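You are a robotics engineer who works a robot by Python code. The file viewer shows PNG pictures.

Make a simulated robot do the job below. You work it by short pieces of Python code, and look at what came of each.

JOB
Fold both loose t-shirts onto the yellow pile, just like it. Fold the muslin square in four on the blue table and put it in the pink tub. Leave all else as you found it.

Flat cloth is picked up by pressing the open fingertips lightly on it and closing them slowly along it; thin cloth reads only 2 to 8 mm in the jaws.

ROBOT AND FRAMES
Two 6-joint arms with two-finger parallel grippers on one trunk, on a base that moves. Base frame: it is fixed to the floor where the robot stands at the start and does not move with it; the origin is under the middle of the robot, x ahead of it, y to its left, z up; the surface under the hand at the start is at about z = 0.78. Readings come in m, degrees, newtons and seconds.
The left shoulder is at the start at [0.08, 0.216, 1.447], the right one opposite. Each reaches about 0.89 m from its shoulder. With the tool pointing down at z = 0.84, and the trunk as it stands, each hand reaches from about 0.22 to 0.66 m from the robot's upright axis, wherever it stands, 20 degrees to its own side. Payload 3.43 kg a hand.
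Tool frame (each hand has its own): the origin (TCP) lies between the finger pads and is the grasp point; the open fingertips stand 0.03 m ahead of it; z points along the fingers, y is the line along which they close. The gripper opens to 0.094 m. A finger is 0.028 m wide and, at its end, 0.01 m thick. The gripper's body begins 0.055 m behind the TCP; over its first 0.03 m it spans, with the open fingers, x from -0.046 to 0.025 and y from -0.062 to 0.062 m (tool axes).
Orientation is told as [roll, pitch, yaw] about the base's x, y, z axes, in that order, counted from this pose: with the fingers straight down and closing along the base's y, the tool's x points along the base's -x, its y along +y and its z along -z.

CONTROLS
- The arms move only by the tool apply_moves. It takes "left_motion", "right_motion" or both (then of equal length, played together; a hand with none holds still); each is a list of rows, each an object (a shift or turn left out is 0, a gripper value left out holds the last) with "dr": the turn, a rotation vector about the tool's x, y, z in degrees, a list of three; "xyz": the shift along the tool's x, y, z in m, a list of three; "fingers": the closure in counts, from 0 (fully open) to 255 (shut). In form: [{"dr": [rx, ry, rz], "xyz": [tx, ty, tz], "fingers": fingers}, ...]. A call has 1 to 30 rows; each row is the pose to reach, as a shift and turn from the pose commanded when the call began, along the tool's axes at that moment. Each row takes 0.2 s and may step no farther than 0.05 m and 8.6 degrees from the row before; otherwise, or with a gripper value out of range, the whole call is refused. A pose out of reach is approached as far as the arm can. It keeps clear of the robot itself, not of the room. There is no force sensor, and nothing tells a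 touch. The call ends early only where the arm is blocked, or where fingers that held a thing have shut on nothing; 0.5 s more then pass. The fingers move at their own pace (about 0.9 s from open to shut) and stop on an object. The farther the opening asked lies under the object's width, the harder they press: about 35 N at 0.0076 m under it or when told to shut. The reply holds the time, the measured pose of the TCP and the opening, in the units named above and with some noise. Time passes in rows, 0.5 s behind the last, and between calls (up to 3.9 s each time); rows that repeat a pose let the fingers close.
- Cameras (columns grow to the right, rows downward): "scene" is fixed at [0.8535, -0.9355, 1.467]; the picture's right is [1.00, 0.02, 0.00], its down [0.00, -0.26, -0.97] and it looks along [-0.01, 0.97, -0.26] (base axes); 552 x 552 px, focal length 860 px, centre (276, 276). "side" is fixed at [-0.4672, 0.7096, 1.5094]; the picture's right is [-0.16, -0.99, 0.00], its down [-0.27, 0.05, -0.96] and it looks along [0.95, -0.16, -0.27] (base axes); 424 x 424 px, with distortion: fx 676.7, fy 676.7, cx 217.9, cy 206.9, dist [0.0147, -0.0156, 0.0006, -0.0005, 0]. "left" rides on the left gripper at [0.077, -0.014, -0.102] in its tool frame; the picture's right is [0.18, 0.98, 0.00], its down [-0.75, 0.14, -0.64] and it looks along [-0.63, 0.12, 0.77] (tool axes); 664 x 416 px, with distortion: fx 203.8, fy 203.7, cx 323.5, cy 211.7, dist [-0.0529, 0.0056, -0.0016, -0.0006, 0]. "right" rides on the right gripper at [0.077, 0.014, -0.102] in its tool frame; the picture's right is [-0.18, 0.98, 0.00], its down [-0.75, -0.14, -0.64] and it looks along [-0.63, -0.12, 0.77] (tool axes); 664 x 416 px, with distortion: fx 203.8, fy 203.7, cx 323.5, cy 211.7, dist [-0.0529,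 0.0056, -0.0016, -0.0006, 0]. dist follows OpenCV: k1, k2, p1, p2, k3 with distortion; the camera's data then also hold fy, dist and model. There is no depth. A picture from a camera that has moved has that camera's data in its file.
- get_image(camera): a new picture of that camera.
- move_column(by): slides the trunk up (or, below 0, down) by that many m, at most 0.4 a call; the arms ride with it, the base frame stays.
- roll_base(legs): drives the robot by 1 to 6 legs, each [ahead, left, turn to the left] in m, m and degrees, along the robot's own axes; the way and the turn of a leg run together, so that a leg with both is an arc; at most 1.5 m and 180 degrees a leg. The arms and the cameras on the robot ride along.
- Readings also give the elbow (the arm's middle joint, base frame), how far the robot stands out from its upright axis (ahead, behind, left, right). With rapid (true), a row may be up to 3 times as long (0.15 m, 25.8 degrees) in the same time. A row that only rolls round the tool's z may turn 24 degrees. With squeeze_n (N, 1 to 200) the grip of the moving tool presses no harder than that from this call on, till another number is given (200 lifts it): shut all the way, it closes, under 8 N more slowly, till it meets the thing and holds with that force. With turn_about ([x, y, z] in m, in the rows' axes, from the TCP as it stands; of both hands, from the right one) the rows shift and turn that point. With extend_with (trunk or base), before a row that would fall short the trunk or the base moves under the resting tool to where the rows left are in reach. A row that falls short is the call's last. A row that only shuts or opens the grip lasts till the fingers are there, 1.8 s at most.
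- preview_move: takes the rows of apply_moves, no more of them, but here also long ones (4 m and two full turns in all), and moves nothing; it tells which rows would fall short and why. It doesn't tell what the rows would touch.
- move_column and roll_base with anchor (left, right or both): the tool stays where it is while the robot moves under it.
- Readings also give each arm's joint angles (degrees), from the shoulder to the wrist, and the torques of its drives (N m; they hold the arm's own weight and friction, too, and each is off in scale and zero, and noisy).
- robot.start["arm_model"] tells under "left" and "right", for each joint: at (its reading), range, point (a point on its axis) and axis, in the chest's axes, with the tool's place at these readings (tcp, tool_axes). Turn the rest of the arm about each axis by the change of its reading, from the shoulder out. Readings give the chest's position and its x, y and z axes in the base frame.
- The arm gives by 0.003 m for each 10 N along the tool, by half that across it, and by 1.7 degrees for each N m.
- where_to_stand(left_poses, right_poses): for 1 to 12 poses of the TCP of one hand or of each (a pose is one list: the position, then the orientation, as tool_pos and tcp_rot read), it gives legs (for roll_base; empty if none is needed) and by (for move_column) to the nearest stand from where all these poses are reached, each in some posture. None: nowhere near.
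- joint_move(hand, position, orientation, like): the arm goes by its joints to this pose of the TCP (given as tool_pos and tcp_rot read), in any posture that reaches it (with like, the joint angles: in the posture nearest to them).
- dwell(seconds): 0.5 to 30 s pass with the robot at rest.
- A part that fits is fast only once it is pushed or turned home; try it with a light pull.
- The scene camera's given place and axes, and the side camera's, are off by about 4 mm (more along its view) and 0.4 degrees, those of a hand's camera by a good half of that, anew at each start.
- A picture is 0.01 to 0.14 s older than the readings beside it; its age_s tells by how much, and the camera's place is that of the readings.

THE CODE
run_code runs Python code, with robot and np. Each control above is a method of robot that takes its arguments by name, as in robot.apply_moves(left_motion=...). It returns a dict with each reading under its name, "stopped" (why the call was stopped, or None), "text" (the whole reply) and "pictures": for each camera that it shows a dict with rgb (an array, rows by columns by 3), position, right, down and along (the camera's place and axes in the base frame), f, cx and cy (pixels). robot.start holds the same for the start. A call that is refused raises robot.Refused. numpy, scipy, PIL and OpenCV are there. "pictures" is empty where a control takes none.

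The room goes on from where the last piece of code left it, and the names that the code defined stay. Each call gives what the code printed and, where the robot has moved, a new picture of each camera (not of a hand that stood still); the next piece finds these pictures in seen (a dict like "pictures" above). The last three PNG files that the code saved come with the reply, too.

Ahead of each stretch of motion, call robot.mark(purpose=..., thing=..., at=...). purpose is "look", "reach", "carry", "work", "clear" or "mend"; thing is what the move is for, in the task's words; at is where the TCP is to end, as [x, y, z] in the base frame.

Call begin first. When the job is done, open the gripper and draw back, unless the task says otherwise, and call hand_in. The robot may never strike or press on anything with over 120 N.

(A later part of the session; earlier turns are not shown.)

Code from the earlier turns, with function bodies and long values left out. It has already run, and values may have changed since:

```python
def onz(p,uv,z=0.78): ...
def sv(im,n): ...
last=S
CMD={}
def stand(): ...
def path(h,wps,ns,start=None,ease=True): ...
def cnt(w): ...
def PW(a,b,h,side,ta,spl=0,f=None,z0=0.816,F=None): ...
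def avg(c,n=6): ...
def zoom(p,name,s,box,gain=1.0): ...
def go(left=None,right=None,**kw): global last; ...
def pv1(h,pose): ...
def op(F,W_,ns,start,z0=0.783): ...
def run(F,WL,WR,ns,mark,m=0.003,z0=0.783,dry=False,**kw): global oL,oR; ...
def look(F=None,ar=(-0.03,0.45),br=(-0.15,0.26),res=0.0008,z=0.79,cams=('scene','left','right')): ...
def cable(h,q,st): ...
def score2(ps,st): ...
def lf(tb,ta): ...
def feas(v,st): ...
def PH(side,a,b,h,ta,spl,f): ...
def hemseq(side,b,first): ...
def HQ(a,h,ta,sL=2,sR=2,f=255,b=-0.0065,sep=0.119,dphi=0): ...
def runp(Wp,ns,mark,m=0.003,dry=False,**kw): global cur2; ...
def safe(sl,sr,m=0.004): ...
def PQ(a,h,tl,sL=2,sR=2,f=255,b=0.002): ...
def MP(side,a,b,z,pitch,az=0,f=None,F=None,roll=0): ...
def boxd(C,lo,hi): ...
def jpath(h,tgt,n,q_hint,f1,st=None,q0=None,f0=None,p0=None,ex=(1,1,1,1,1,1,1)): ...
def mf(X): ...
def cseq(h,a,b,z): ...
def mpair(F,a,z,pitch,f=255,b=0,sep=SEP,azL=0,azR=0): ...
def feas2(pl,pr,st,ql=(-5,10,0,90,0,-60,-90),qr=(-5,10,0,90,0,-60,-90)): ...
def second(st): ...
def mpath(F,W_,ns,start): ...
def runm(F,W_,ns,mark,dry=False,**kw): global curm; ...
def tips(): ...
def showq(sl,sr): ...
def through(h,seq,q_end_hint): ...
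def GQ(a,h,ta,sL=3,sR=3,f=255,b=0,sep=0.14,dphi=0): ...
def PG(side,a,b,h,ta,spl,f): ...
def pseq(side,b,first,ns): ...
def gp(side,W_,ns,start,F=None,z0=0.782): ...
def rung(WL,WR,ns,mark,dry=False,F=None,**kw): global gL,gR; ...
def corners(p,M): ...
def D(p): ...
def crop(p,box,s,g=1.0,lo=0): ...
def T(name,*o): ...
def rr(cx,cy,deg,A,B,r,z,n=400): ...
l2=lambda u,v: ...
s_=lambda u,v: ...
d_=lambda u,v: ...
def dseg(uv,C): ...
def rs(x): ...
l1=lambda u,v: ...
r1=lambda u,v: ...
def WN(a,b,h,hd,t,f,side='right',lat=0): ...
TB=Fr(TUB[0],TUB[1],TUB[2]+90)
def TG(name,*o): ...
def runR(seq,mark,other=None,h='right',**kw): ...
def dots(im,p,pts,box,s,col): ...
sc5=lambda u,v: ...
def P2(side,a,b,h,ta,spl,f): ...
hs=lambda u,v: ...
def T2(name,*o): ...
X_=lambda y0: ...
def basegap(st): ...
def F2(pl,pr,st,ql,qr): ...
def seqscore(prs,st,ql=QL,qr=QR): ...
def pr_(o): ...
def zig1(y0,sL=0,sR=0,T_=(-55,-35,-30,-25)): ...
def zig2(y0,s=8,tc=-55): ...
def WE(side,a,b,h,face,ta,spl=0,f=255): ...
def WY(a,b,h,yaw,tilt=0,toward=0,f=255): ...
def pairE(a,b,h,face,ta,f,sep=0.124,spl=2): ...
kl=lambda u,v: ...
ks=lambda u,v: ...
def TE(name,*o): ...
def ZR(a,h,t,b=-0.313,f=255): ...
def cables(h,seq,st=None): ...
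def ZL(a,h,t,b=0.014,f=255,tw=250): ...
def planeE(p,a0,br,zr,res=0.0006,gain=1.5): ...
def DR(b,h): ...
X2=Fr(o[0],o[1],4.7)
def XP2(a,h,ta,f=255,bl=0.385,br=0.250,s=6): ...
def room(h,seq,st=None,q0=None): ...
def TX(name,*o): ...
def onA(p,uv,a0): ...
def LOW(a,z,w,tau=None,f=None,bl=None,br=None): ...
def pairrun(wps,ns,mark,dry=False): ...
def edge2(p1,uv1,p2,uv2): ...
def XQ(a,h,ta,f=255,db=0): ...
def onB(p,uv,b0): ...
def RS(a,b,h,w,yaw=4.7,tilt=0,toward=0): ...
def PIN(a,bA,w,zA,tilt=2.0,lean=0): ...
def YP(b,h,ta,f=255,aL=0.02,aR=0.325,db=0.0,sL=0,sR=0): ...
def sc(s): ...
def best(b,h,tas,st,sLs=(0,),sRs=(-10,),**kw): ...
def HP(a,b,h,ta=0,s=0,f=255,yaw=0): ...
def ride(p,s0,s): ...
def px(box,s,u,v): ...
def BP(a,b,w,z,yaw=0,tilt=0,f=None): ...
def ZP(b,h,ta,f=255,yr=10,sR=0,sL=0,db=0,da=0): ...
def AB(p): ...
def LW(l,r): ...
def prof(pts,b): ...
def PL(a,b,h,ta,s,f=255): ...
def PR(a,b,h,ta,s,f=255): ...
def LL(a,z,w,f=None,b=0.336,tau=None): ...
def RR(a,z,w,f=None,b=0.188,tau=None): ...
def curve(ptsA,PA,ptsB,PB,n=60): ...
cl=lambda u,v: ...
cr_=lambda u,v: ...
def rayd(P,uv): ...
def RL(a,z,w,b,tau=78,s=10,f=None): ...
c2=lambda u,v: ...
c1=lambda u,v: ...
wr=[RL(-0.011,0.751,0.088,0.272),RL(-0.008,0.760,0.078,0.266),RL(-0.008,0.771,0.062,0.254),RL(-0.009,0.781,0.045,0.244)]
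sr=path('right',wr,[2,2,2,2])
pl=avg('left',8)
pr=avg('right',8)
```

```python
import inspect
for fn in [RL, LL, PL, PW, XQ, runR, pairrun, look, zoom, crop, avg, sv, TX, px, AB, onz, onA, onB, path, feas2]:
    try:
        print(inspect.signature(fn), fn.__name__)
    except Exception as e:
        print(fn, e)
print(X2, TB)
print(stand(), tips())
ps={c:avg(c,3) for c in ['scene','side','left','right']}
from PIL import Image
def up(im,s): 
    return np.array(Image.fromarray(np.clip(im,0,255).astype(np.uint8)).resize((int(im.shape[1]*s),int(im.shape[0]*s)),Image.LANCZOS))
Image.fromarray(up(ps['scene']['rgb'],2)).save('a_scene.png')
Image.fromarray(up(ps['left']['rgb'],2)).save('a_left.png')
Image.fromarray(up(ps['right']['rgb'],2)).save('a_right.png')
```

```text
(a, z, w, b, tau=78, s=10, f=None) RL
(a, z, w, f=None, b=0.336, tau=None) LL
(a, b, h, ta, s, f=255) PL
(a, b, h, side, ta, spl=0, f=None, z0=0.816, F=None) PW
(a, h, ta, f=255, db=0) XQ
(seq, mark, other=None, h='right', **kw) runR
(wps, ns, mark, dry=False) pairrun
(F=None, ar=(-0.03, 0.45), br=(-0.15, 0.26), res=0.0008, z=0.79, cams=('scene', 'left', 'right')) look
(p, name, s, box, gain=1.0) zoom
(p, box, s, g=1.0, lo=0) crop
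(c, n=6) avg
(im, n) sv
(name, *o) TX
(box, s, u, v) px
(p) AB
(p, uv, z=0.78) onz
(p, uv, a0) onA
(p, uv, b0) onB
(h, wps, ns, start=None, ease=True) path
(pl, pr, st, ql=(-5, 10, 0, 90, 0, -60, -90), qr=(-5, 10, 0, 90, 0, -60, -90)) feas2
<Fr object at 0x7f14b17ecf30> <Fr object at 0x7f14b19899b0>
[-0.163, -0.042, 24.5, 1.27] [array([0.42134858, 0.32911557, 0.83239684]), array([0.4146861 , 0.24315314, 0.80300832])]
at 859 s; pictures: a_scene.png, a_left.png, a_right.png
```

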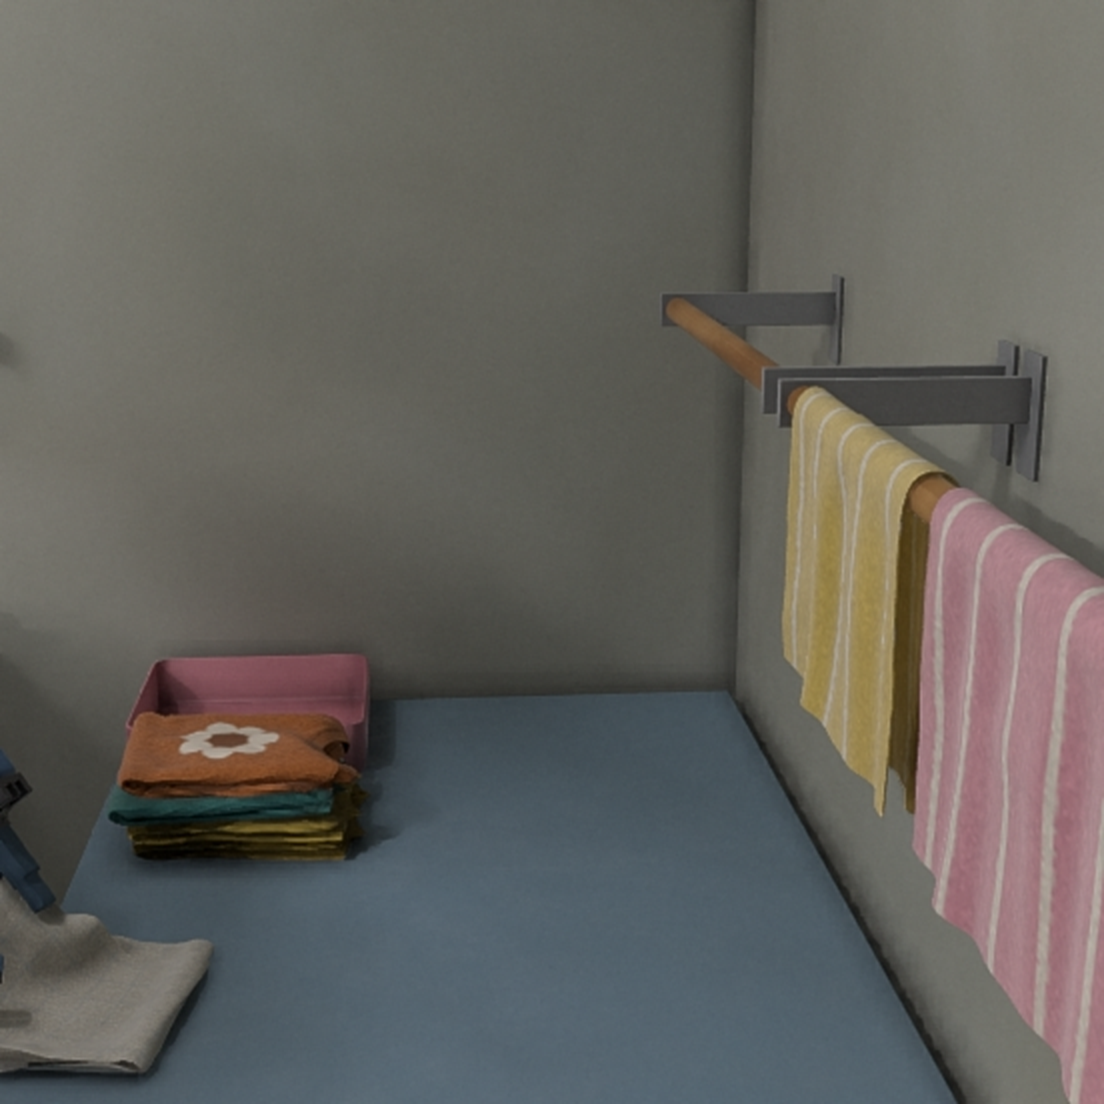

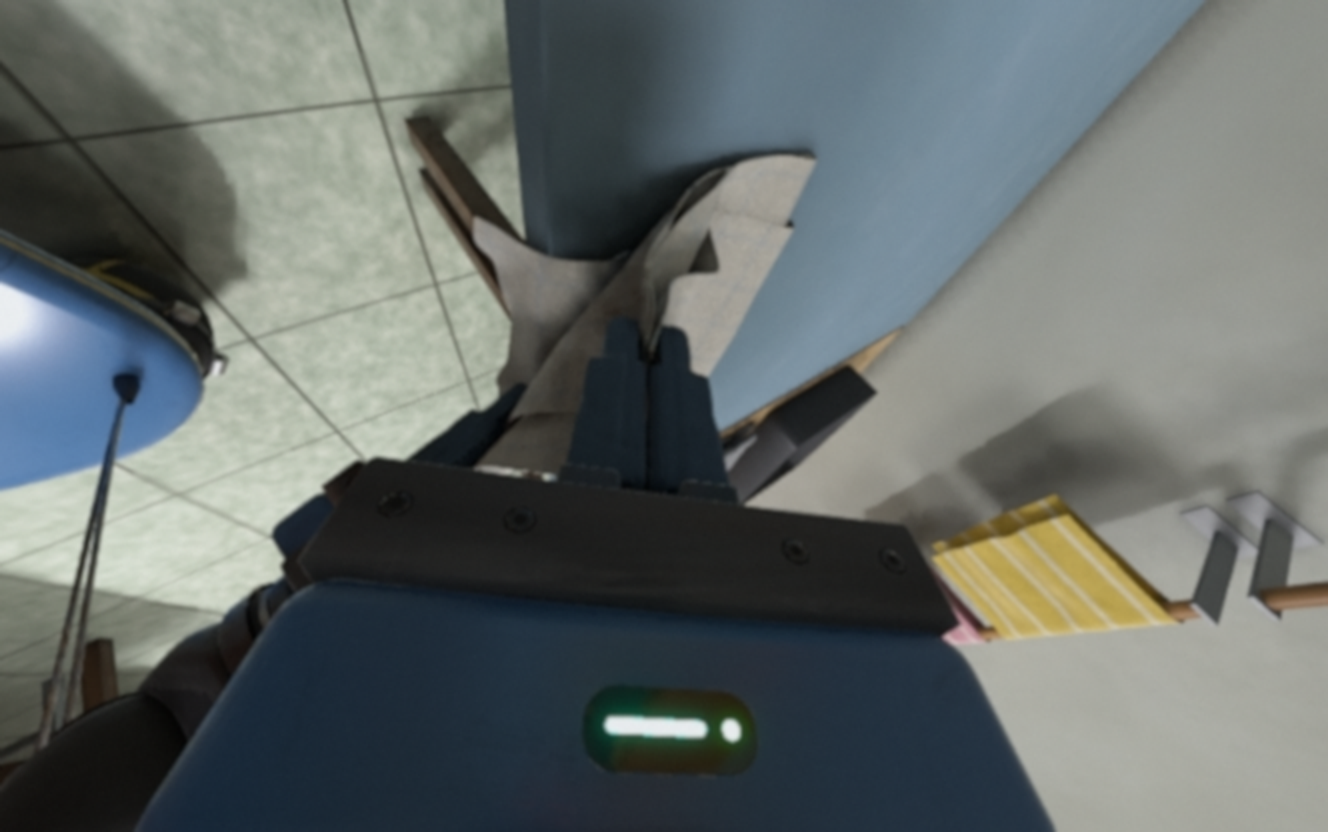

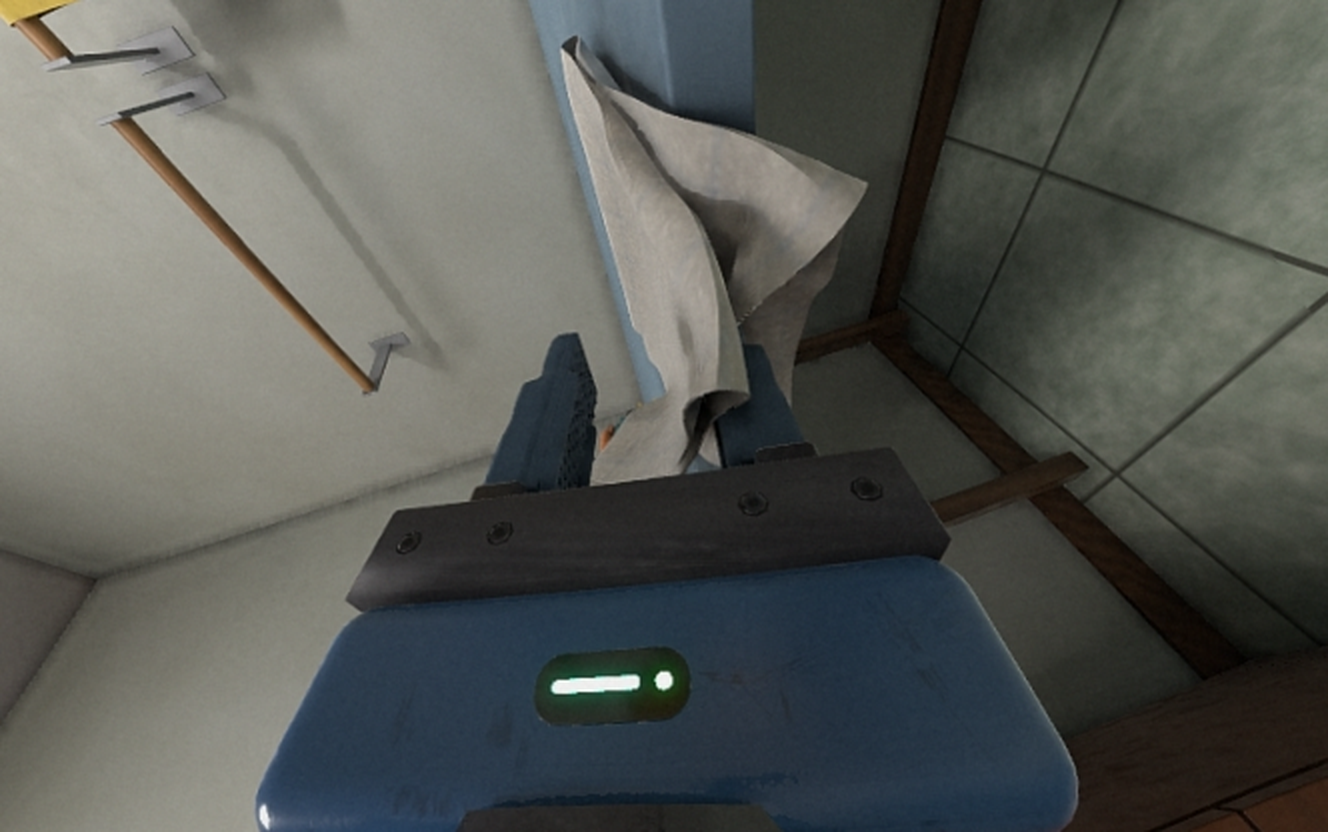

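```python
sv(crop(ps['right'],(240,0,470,260),4.2,1.25),'a_right.png')
sv(crop(ps['left'],(190,50,440,260),4.2,1.4),'a_left.png')
Image.fromarray(up(ps['side']['rgb']*1.2,2.4)).save('a_side.png')
for k in ['left','right']:
    print(k, CMD[k] if isinstance(CMD,dict) else CMD)
print(RL(-0.009,0.781,0.045,0.244))
print(LL(-0.004,0.782,0.003,255))
print([k for k in last.keys()])
```

```text
left (array([0.4031, 0.3369, 0.8549]), array([[ 0.11493668,  0.78535203,  0.60828591],
       [ 0.96388798,  0.05991273, -0.25948106],
       [-0.24022804,  0.61614337, -0.75010522]]))
right (array([0.38631151, 0.2355933 , 0.80915091]), array([[ 0.24997608, -0.20721256,  0.94581971],
       [-0.96757868, -0.01703597,  0.25199459],
       [-0.03610349, -0.9781476 , -0.20475305]]))
(array([0.38631151, 0.2355933 , 0.80915091]), array([[ 0.24997608, -0.20721256,  0.94581971],
       [-0.96757868, -0.01703597,  0.25199459],
       [-0.03610349, -0.9781476 , -0.20475305]]), 133)
(array([0.37940519, 0.3341383 , 0.79268439]), array([[-0.03221913,  0.30797789,  0.9508478 ],
       [ 0.99934997,  0.02532039,  0.02566138],
       [-0.0161727 ,  0.95105652, -0.3085935 ]]), 255)
['stopped', 'text', 'clock', 'left_tool_pos', 'left_tcp_rot', 'left_gripper_width', 'left_joint angles', 'left_joint torques', 'left_elbow', 'right_tool_pos', 'right_tcp_rot', 'right_gripper_width', 'right_joint angles', 'right_joint torques', 'right_elbow', "right joints allow a turn about the tool's z of", 'trunk travel left (down, up)', 'robot x, y, heading', 'stands out', 'chest position', 'chest axes', 'pictures']
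at 859 s; pictures: a_right.png, a_left.png, a_side.png
```

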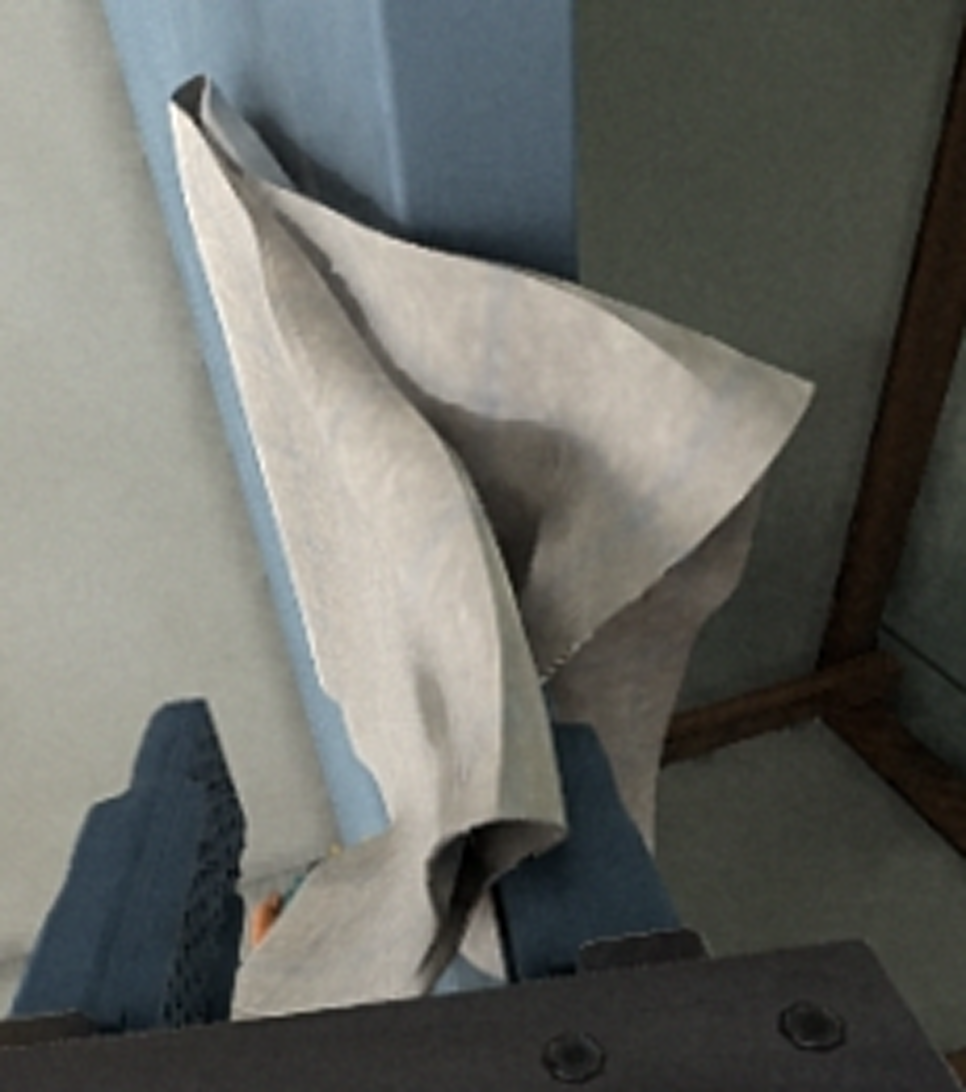

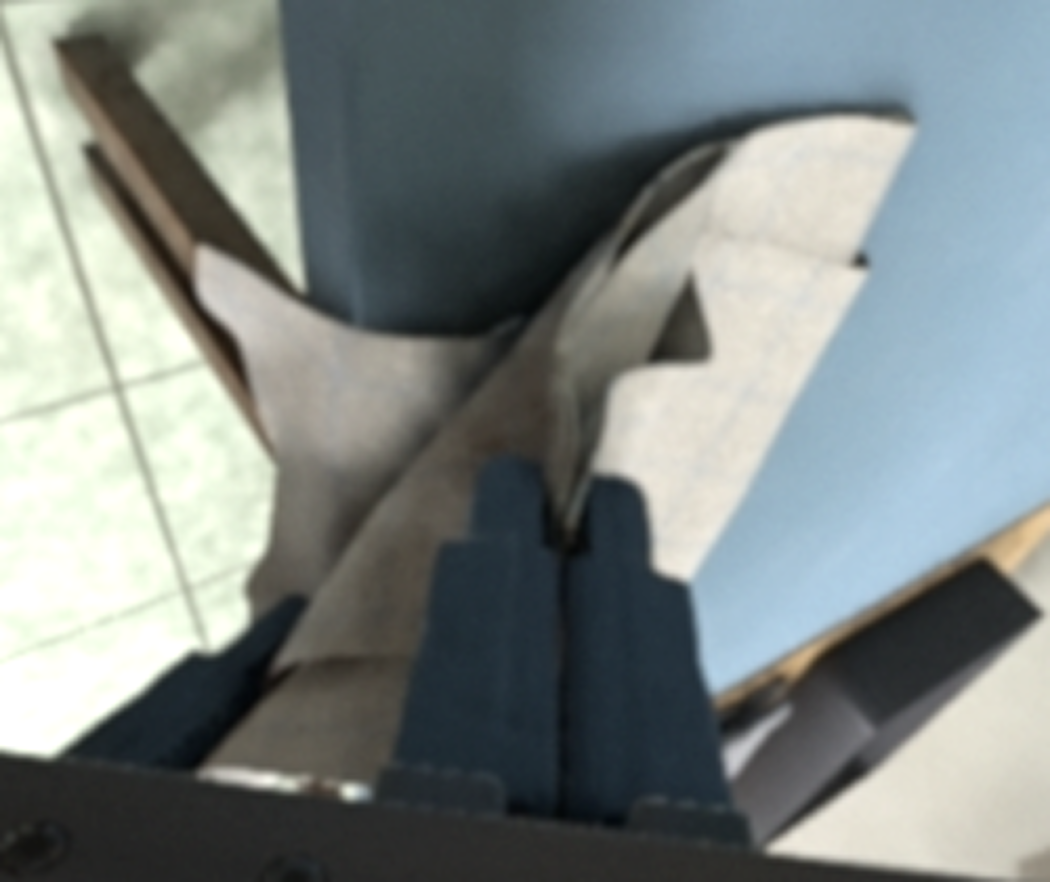

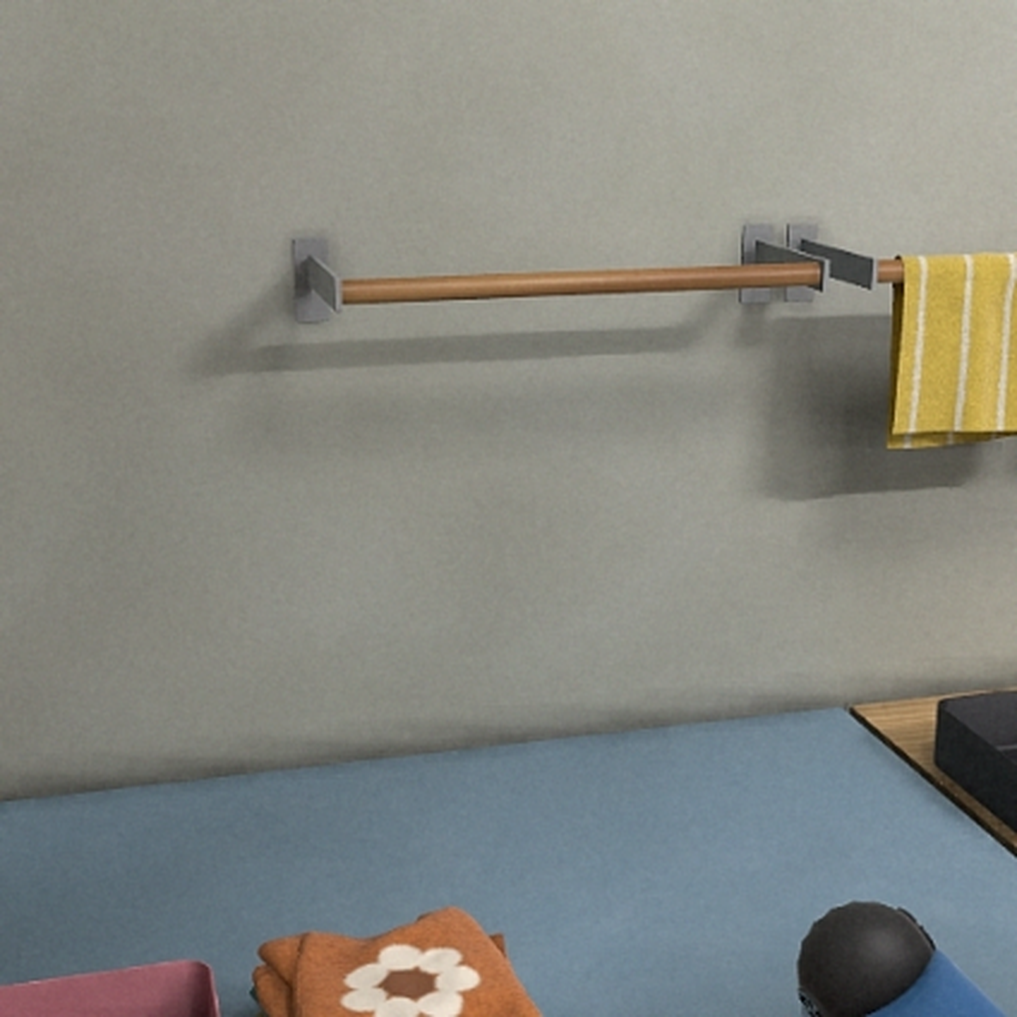

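```python
L_=ps['left']; R_=ps['right']
def pl_(u,v): return px((190,50),4.2,u,v)
def pr_(u,v): return px((240,0),4.2,u,v)
print('L1 side edge at table edge', [ (np.round(onA(L_,pl_(355,325),a0),4)) for a0 in (0,0.003)])
print('L1 side edge on table', [np.round(AB(onz(L_,pl_(u,v),0.783)),4) if False else np.round(onz(L_,pl_(u,v),0.783),4) for u,v in [(355,325),(430,336),(490,335),(520,318)]])
print('L1 corner', [np.round(onA(L_,pl_(200,245),a0),4) for a0 in (0,-0.005,-0.01,-0.016,-0.022,-0.03)])
print('L1 end edge', [np.round(onA(L_,pl_(u,v),-0.01),4) for u,v in [(195,295),(240,350),(275,460),(248,590)]])
print('table edge lower', np.round(onA(L_,pl_(303,280),0),4), 'upper', np.round(onA(L_,pl_(350,280),0),4))
print('loop12 tip', [np.round(onA(R_,pr_(812,385),a0),4) for a0 in (0,-0.01,-0.02,-0.03,-0.04)])
print('loop34 end', [np.round(onz(R_,pr_(470,825),z0),4) for z0 in (0.79,0.795,0.8)], [np.round(onA(R_,pr_(500,820),a0),4) for a0 in (-0.03,-0.04,-0.05,-0.06,-0.07)])
st=stand()
pr0=RL(-0.009,0.781,0.003,0.244,f=255)
for args in [(-0.004,0.782,0.003,255),(-0.05,0.77,0.05),(-0.05,0.734,0.072),(0.018,0.734,0.072)]:
    for b in (0.336,0.33):
        print(args,b,feas2(LL(*args,b=b),pr0,st))
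```

```text
L1 side edge at table edge [array([-0.    ,  0.3339,  0.7703]), array([0.003 , 0.3289, 0.7642])]
L1 side edge on table [array([[0.4046, 0.343 , 0.783 ]]), array([[0.4207, 0.3375, 0.783 ]]), array([[0.4351, 0.3349, 0.783 ]]), array([[0.4419, 0.3376, 0.783 ]])]
L1 corner [array([0.    , 0.2954, 0.6758]), array([-0.005 ,  0.3068,  0.6933]), array([-0.01  ,  0.3181,  0.7107]), array([-0.016 ,  0.3316,  0.7316]), array([-0.022 ,  0.3452,  0.7525]), array([-0.03  ,  0.3633,  0.7804])]
L1 end edge [array([-0.01  ,  0.2966,  0.698 ]), array([-0.01  ,  0.3007,  0.7278]), array([-0.01  ,  0.2764,  0.7417]), array([-0.01  ,  0.1572,  0.6868])]
table edge lower [-0.      0.3287  0.7463] upper [0.     0.3428 0.7688]
loop12 tip [array([-0.    ,  0.2058,  0.7196]), array([-0.01  ,  0.2009,  0.7272]), array([-0.02  ,  0.1959,  0.7348]), array([-0.03  ,  0.1909,  0.7425]), array([-0.04  ,  0.1859,  0.7501])]
loop34 end [array([[0.3877, 0.2405, 0.79  ]]), array([[0.3696, 0.2174, 0.795 ]]), array([[0.3515, 0.1943, 0.8   ]])] [array([-0.03  ,  0.2462,  0.7846]), array([-0.04  ,  0.2352,  0.7877]), array([-0.05  ,  0.2243,  0.7907]), array([-0.06  ,  0.2134,  0.7938]), array([-0.07  ,  0.2024,  0.7968])]
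(-0.004, 0.782, 0.003, 255) 0.336 ok  21/ 59/ 83
(-0.004, 0.782, 0.003, 255) 0.33 ok  15/ 59/ 83
(-0.05, 0.77, 0.05) 0.336 ok  26/ 59/ 79
(-0.05, 0.77, 0.05) 0.33 ok  20/ 59/ 83
(-0.05, 0.734, 0.072) 0.336 ok  23/ 59/ 81
(-0.05, 0.734, 0.072) 0.33 ok  18/ 59/ 85
(0.018, 0.734, 0.072) 0.336 ok  23/ 59/ 48
(0.018, 0.734, 0.072) 0.33 ok  17/ 59/ 48
at 859 s; pictures: none, as the robot has not moved
```

```python
seqR=[RL(-0.009,0.781,0.03,0.244),RL(-0.009,0.781,0.016,0.244),RL(-0.009,0.781,0.004,0.244,f=255)]
pr0=seqR[-1]
Lend=LL(-0.012,0.782,0.003,255,b=0.333)
Lmid=PL(-0.004,0.332,0.026,-56,8)
sl=path('left',[Lmid,Lend],[4,4])
print(len(sl))
sr=seqR+[pr0]*(len(sl)-3)
st=stand()
for a,b in zip(sl,sr): print(feas2(a,b,st), np.round(a[0],3))
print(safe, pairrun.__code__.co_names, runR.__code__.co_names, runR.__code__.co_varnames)
```

```text
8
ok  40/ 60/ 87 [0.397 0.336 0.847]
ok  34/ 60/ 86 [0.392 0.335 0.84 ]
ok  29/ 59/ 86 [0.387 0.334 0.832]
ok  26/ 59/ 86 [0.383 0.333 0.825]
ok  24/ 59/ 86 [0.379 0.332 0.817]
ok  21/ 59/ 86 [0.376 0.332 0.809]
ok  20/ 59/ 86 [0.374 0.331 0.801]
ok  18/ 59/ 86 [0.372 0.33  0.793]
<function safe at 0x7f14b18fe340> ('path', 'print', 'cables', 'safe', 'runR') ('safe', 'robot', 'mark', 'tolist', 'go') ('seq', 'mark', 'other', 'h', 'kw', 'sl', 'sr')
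at 859 s; pictures: none, as the robot has not moved
```

```python
import dis
dis.dis(runR)
dis.dis(pairrun)
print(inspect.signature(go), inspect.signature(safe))
```

```text
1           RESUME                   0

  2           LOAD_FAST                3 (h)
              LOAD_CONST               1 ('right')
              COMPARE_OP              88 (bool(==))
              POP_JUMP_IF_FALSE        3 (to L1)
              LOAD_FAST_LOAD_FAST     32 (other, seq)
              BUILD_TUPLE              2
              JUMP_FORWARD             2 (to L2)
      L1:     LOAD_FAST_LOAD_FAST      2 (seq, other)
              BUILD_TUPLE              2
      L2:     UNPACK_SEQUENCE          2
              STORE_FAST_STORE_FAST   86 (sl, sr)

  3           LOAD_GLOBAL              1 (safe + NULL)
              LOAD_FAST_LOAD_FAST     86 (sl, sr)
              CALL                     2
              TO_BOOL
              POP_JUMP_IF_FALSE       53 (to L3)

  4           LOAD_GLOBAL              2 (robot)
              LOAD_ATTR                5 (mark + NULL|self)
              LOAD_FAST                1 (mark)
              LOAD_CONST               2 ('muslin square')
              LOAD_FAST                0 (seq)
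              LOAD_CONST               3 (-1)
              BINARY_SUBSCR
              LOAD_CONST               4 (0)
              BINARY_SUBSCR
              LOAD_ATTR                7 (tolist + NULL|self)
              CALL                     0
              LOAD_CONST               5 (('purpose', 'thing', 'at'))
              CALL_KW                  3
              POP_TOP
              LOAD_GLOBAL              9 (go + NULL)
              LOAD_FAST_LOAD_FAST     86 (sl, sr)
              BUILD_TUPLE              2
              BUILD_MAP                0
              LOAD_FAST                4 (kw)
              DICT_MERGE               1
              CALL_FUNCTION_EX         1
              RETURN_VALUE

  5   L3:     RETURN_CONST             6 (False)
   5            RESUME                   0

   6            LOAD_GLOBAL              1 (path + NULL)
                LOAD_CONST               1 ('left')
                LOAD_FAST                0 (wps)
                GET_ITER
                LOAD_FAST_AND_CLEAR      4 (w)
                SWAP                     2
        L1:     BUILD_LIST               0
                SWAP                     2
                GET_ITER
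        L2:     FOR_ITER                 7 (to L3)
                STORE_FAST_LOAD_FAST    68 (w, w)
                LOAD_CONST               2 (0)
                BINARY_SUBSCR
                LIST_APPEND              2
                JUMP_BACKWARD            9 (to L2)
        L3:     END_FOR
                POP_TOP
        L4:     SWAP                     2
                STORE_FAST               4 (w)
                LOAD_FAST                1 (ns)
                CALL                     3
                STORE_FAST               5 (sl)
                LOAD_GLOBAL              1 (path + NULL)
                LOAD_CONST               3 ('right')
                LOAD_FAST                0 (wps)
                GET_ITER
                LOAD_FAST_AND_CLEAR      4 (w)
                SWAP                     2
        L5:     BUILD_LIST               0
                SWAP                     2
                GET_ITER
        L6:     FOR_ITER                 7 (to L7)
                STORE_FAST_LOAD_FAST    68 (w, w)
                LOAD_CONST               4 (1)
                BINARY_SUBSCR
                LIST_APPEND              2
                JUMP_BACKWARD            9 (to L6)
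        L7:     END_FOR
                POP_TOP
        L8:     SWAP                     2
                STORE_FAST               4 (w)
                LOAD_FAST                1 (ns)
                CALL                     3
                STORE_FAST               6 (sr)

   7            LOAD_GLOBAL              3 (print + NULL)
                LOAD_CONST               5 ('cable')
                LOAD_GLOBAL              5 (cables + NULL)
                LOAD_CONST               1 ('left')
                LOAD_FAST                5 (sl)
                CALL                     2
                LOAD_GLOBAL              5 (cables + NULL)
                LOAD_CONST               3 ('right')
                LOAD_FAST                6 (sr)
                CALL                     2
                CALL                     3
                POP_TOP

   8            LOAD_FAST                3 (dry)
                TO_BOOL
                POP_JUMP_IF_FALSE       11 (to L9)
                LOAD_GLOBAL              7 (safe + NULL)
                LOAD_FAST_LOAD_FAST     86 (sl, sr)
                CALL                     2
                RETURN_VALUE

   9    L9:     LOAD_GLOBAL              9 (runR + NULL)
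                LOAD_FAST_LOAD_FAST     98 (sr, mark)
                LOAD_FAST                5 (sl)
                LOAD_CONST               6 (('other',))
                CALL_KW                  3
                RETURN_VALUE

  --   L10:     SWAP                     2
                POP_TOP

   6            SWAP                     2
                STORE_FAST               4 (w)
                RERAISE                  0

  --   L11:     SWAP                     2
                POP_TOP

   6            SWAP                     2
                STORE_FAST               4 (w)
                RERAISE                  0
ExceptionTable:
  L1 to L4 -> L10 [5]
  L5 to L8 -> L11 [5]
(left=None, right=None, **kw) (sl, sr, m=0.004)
at 859 s; pictures: none, as the robot has not moved
```

```python
r=runR(sl,'work',other=sr,h='left')
def show(g=(1.4,1.25)):
    global ps
    ps={c:avg(c,3) for c in ['scene','left','right']}
    sv(crop(ps['left'],(170,20,470,270),3.6,g[0]),'a_left.png')
    sv(crop(ps['right'],(200,0,490,260),3.6,g[1]),'a_right.png')
    sv(crop(ps['scene'],(0,400,200,552),5,1.4),'a_scene.png')
    print(last['left_gripper_width'],last['right_gripper_width'],last['stopped'])
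show()
```

```text
left n 8 step 0.010 5.1 elbow z 0.91 qmin [  -3.    5.    0.   82.   29.  -71. -144.] qmax [  -1.   21.    0.   89.   52.  -24. -116.] ok []
right n 8 step 0.008 0.0 elbow z 0.93 qmin [-40.  14.   0.  64. -84. -48.   3.] qmax [-39.  15.   0.  67. -82. -48.   7.] ok []
clearance 0.018 at 7 end 0.018
room 0.087
t 866.0 stopped None stand [-0.163 -0.042 24.5    1.27 ]
left [0.3708, 0.3306, 0.7934] [72.1, -0.8, -88.2] w 0.0057 cmd [0.3717 0.3305 0.7927] q [-3.4, 4.3, 0.0, 82.5, 51.2, -24.1, -144.0] tq [0.65, 11.14, -0.1, 6.4, 0.64, 0.41, -0.09]
right [0.3815, 0.2347, 0.7895] [-78.0, -2.3, 104.6] w 0.0068 cmd [0.3821 0.2352 0.7891] q [-39.7, 14.0, 0.0, 65.3, -83.5, -47.9, 6.1] tq [-1.05, 8.62, -0.1, 4.09, -1.03, 0.38, -0.03]
0.0057 0.0068 None
at 871 s; pictures: scene, right, left, side, a_left.png, a_right.png, a_scene.png
```

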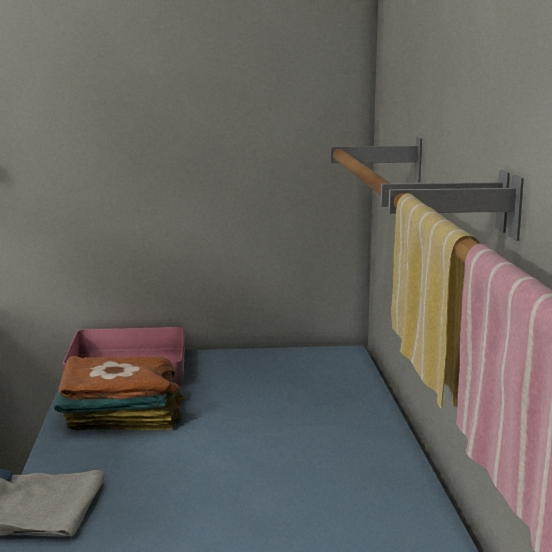

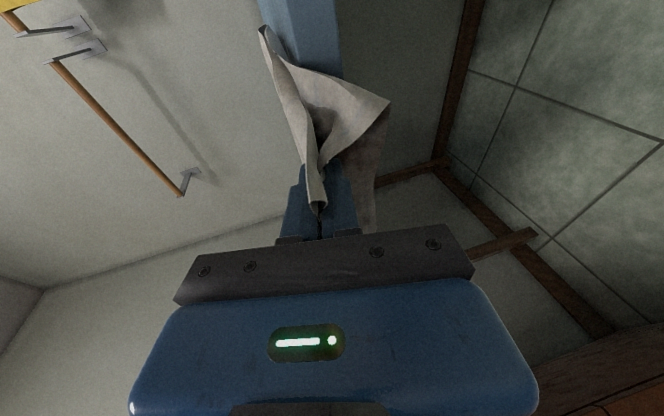

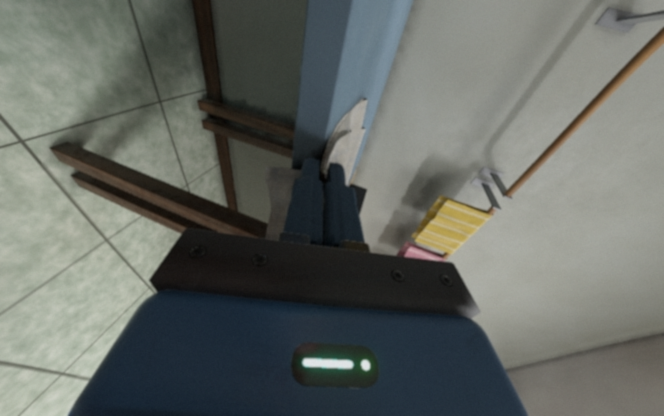

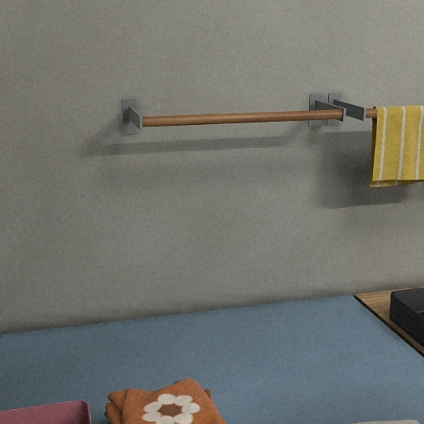

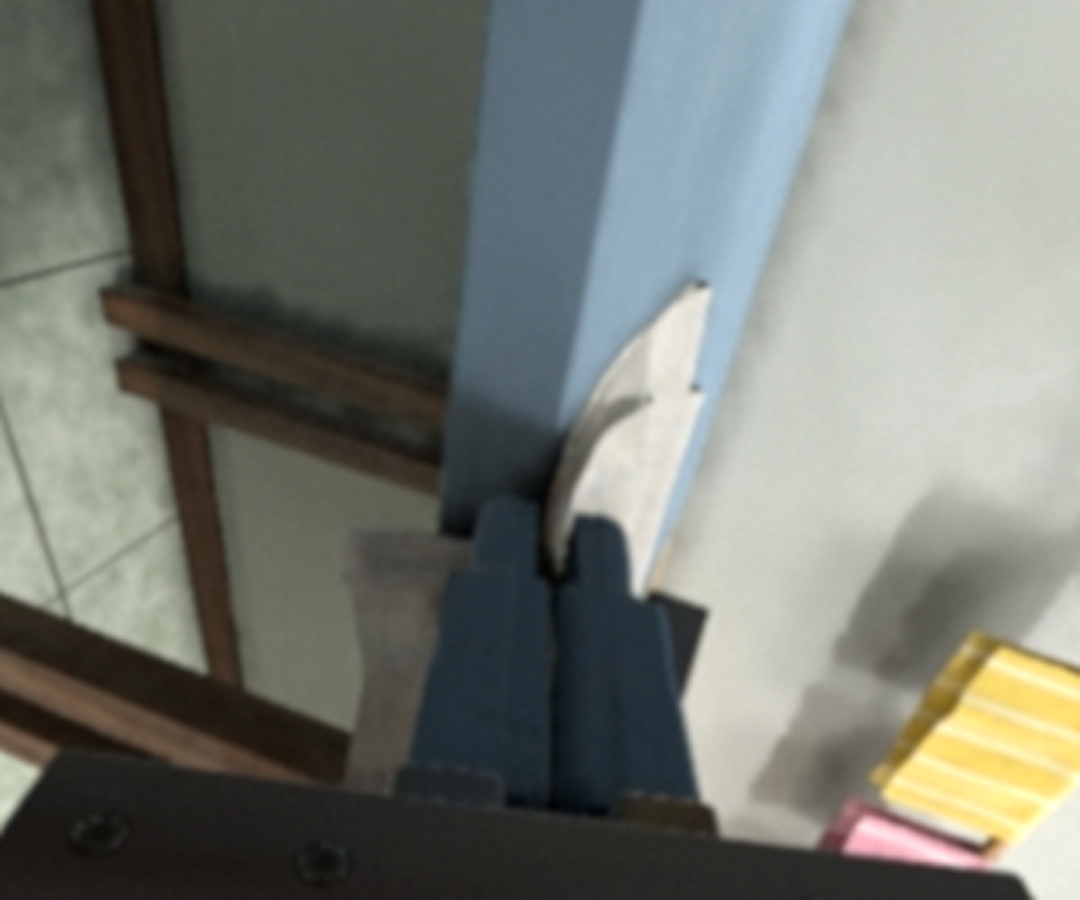

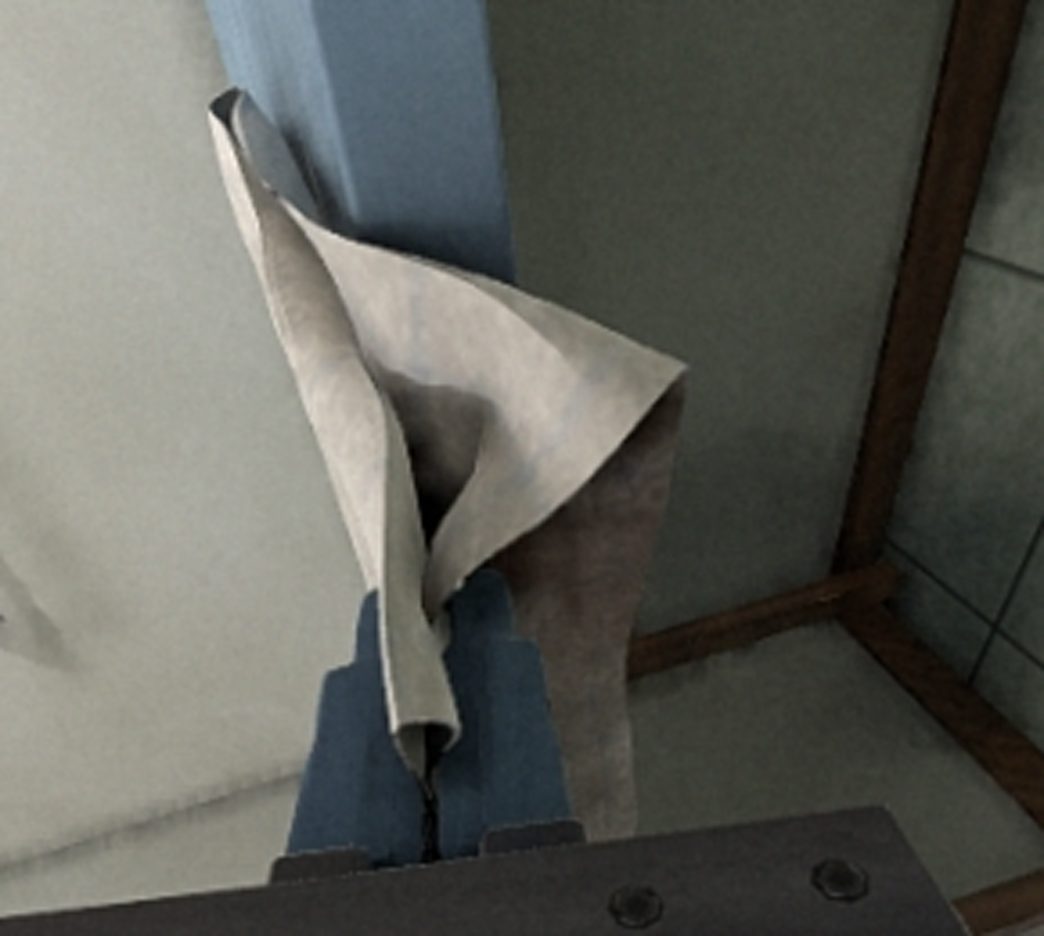

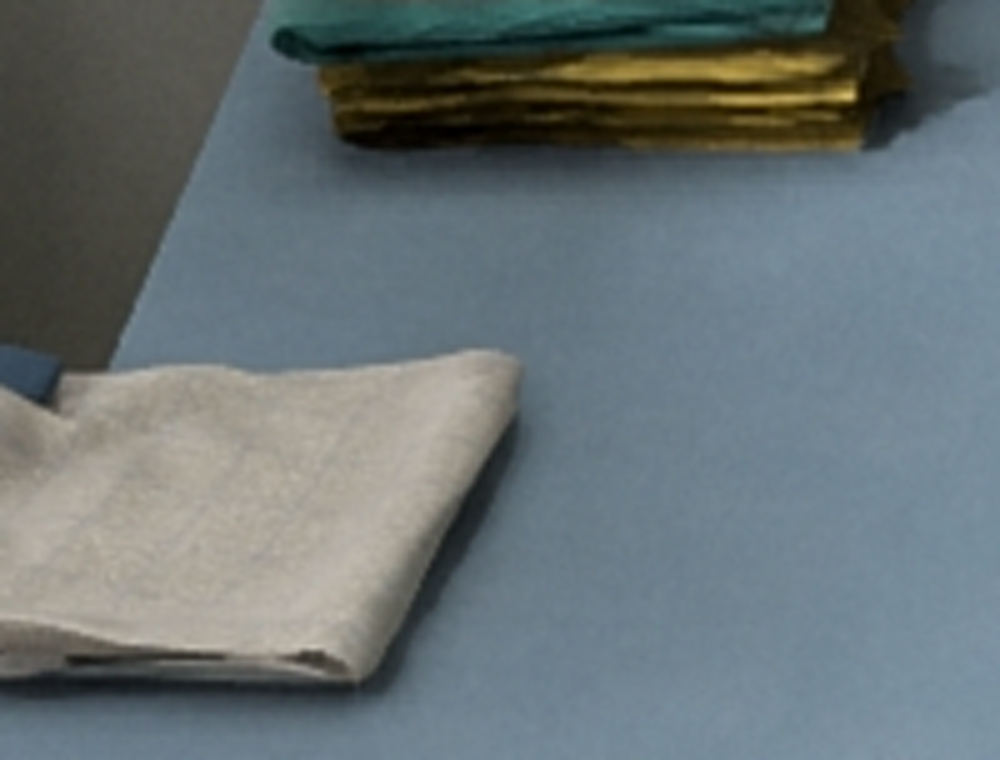

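```python
show()
print(stand(), np.round(CMD['left'][0],4), np.round(CMD['right'][0],4))
L_=ps['left']
def pl_(u,v): return px((170,20),3.6,u,v)
print('table edge upper', [np.round(onA(L_,pl_(570,350),a0),4) for a0 in (0,-0.004)], 'lower', [np.round(onA(L_,pl_(452,400),a0),4) for a0 in (0,-0.004)])
print('L1 corner', [np.round(onA(L_,pl_(345,532),a0),4) for a0 in (-0.005,-0.01,-0.016,-0.022,-0.028)])
print('L1 side', [np.round(onA(L_,pl_(470,535),a0),4) for a0 in (-0.005,-0.01,-0.016)])
print('L2-4 side', [np.round(onA(L_,pl_(556,572),a0),4) for a0 in (-0.01,-0.016,-0.022,-0.03)])
```

```text
0.0057 0.0068 None
[-0.163, -0.042, 24.5, 1.27] [0.3717 0.3305 0.7927] [0.3821 0.2352 0.7891]
table edge upper [array([-0.    ,  0.3736,  0.7749]), array([-0.004 ,  0.3749,  0.7759])] lower [array([-0.    ,  0.3573,  0.7524]), array([-0.004 ,  0.3591,  0.7541])]
L1 corner [array([-0.005 ,  0.3206,  0.7306]), array([-0.01  ,  0.3242,  0.7336]), array([-0.016 ,  0.3286,  0.7371]), array([-0.022 ,  0.333 ,  0.7407]), array([-0.028 ,  0.3374,  0.7442])]
L1 side [array([-0.005 ,  0.3311,  0.7617]), array([-0.01  ,  0.3344,  0.7635]), array([-0.016 ,  0.3383,  0.7656])]
L2-4 side [array([-0.01  ,  0.3326,  0.7834]), array([-0.016 ,  0.3366,  0.7846]), array([-0.022 ,  0.3406,  0.7859]), array([-0.03  ,  0.346 ,  0.7875])]
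at 880 s; pictures: a_left.png, a_right.png, a_scene.png
```

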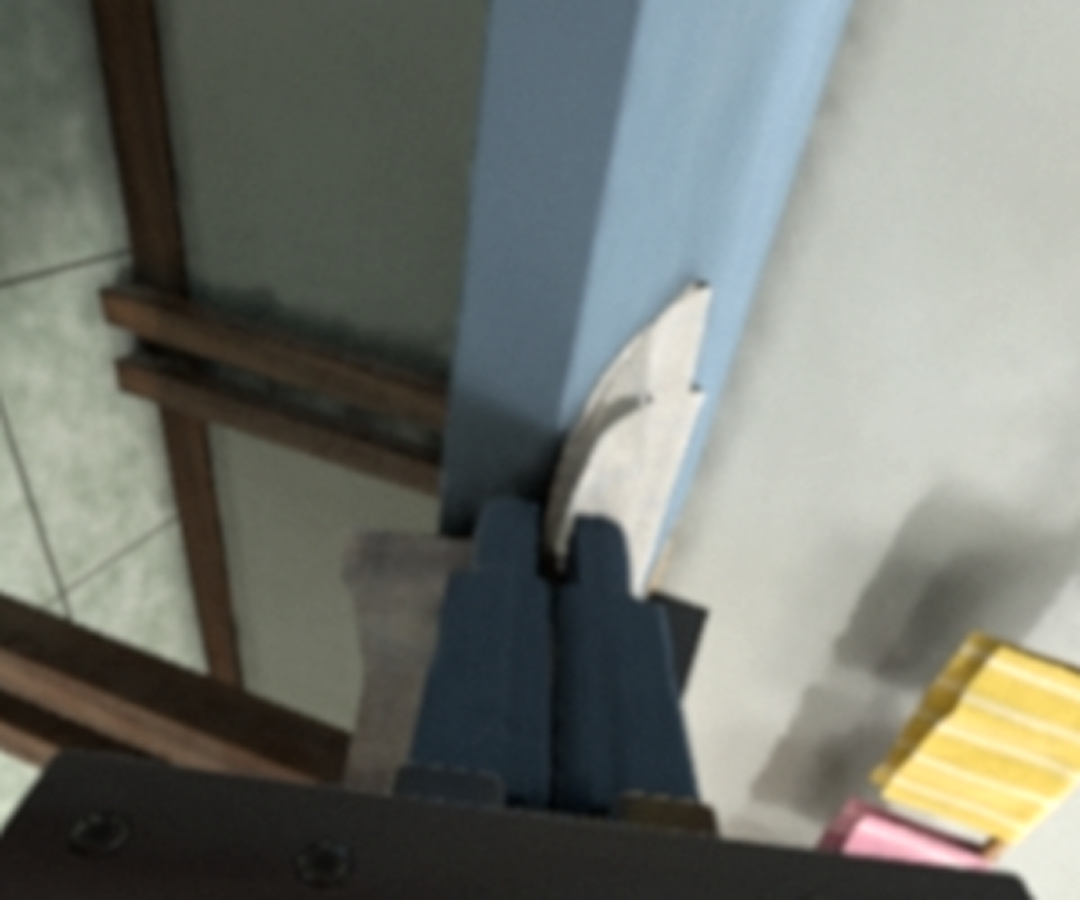

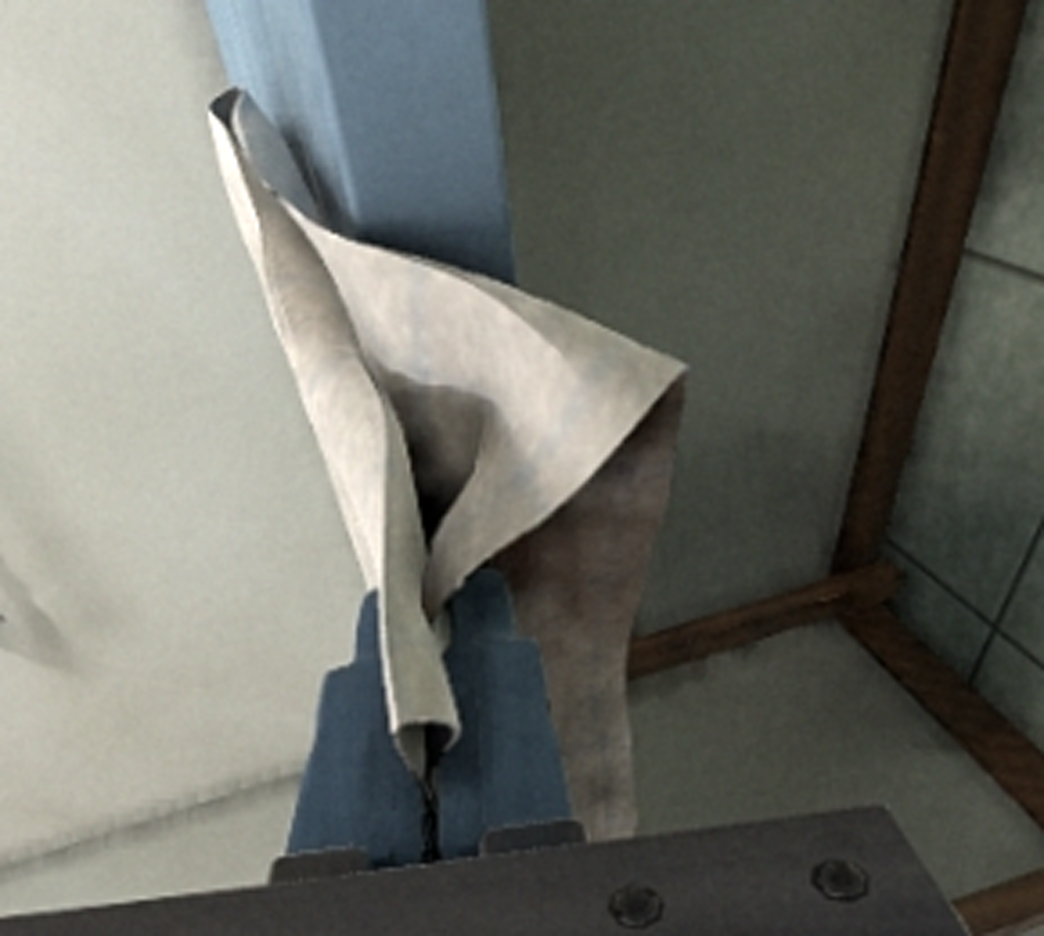

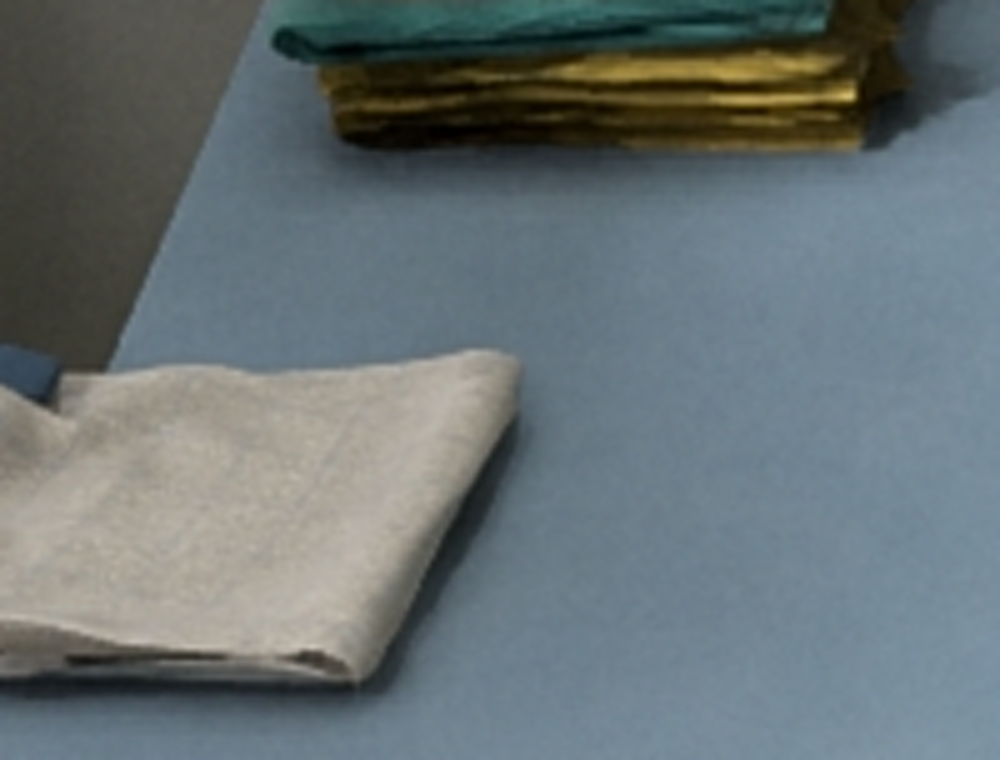

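```python
from scipy.spatial.transform import Rotation as Rot_
def LS(a,z,w,b,s=8,tau=72,f=None):
    p,R,ff=LL(a,z,w,f,b=b,tau=tau)
    c=p+R[:,2]*0.03
    c=c-R[:,1]*w/2 if R[2,1]>0 else c+R[:,1]*w/2
    Q=Rot_.from_euler('z',-s,degrees=True).as_matrix()
    return (c+Q@(p-c),Q@R,ff)
print(LS(-0.012,0.782,0.003,0.333,0), LL(-0.012,0.782,0.003,None,b=0.333))
seq=[LS(-0.012,0.782,0.016,0.333,0),LS(-0.013,0.781,0.03,0.333,0),LS(-0.025,0.780,0.042,0.333,1),LS(-0.042,0.777,0.055,0.332,3),
     LS(-0.056,0.767,0.068,0.330,5),LS(-0.061,0.750,0.08,0.327,7),LS(-0.056,0.733,0.088,0.325,8),LS(-0.044,0.722,0.09,0.324,8)]
st=stand()
for p in seq: print(feas2(p,CMD['right'],st))
r=runR(seq,'reach',h='left')
show()
```

```text
(array([0.37167791, 0.33049288, 0.79268439]), array([[-0.03221913,  0.30797789,  0.9508478 ],
       [ 0.99934997,  0.02532039,  0.02566138],
       [-0.0161727 ,  0.95105652, -0.3085935 ]]), 247) (array([0.37167791, 0.33049288, 0.79268439]), array([[-0.03221913,  0.30797789,  0.9508478 ],
       [ 0.99934997,  0.02532039,  0.02566138],
       [-0.0161727 ,  0.95105652, -0.3085935 ]]), 247)
Traceback (most recent call last):
  File "code313", line 12, in <module>
    for p in seq: print(feas2(p,CMD['right'],st))
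                        ~~~~~^^^^^^^^^^^^^^^^^^^
  File "code140", line 4, in feas2
    a,b,d=both(pl,pr,st,list(ql),list(qr)); e=max(a[1]+a[2]*0.003,b[1]+b[2]*0.003); cb=min(cable('left',a[0],st),cable('right',b[0],st))
          ~~~~^^^^^^^^^^^^^^^^^^^^^^^^^^^^
  File "code26", line 19, in both
    A,ra=spheres('left',a[0],st,pl[2] or 255); B,rb=spheres('right',b[0],st,pr[2] or 255)
                                                                            ~~^^^
IndexError: tuple index out of range
at 880 s; pictures: none, as the robot has not moved
```

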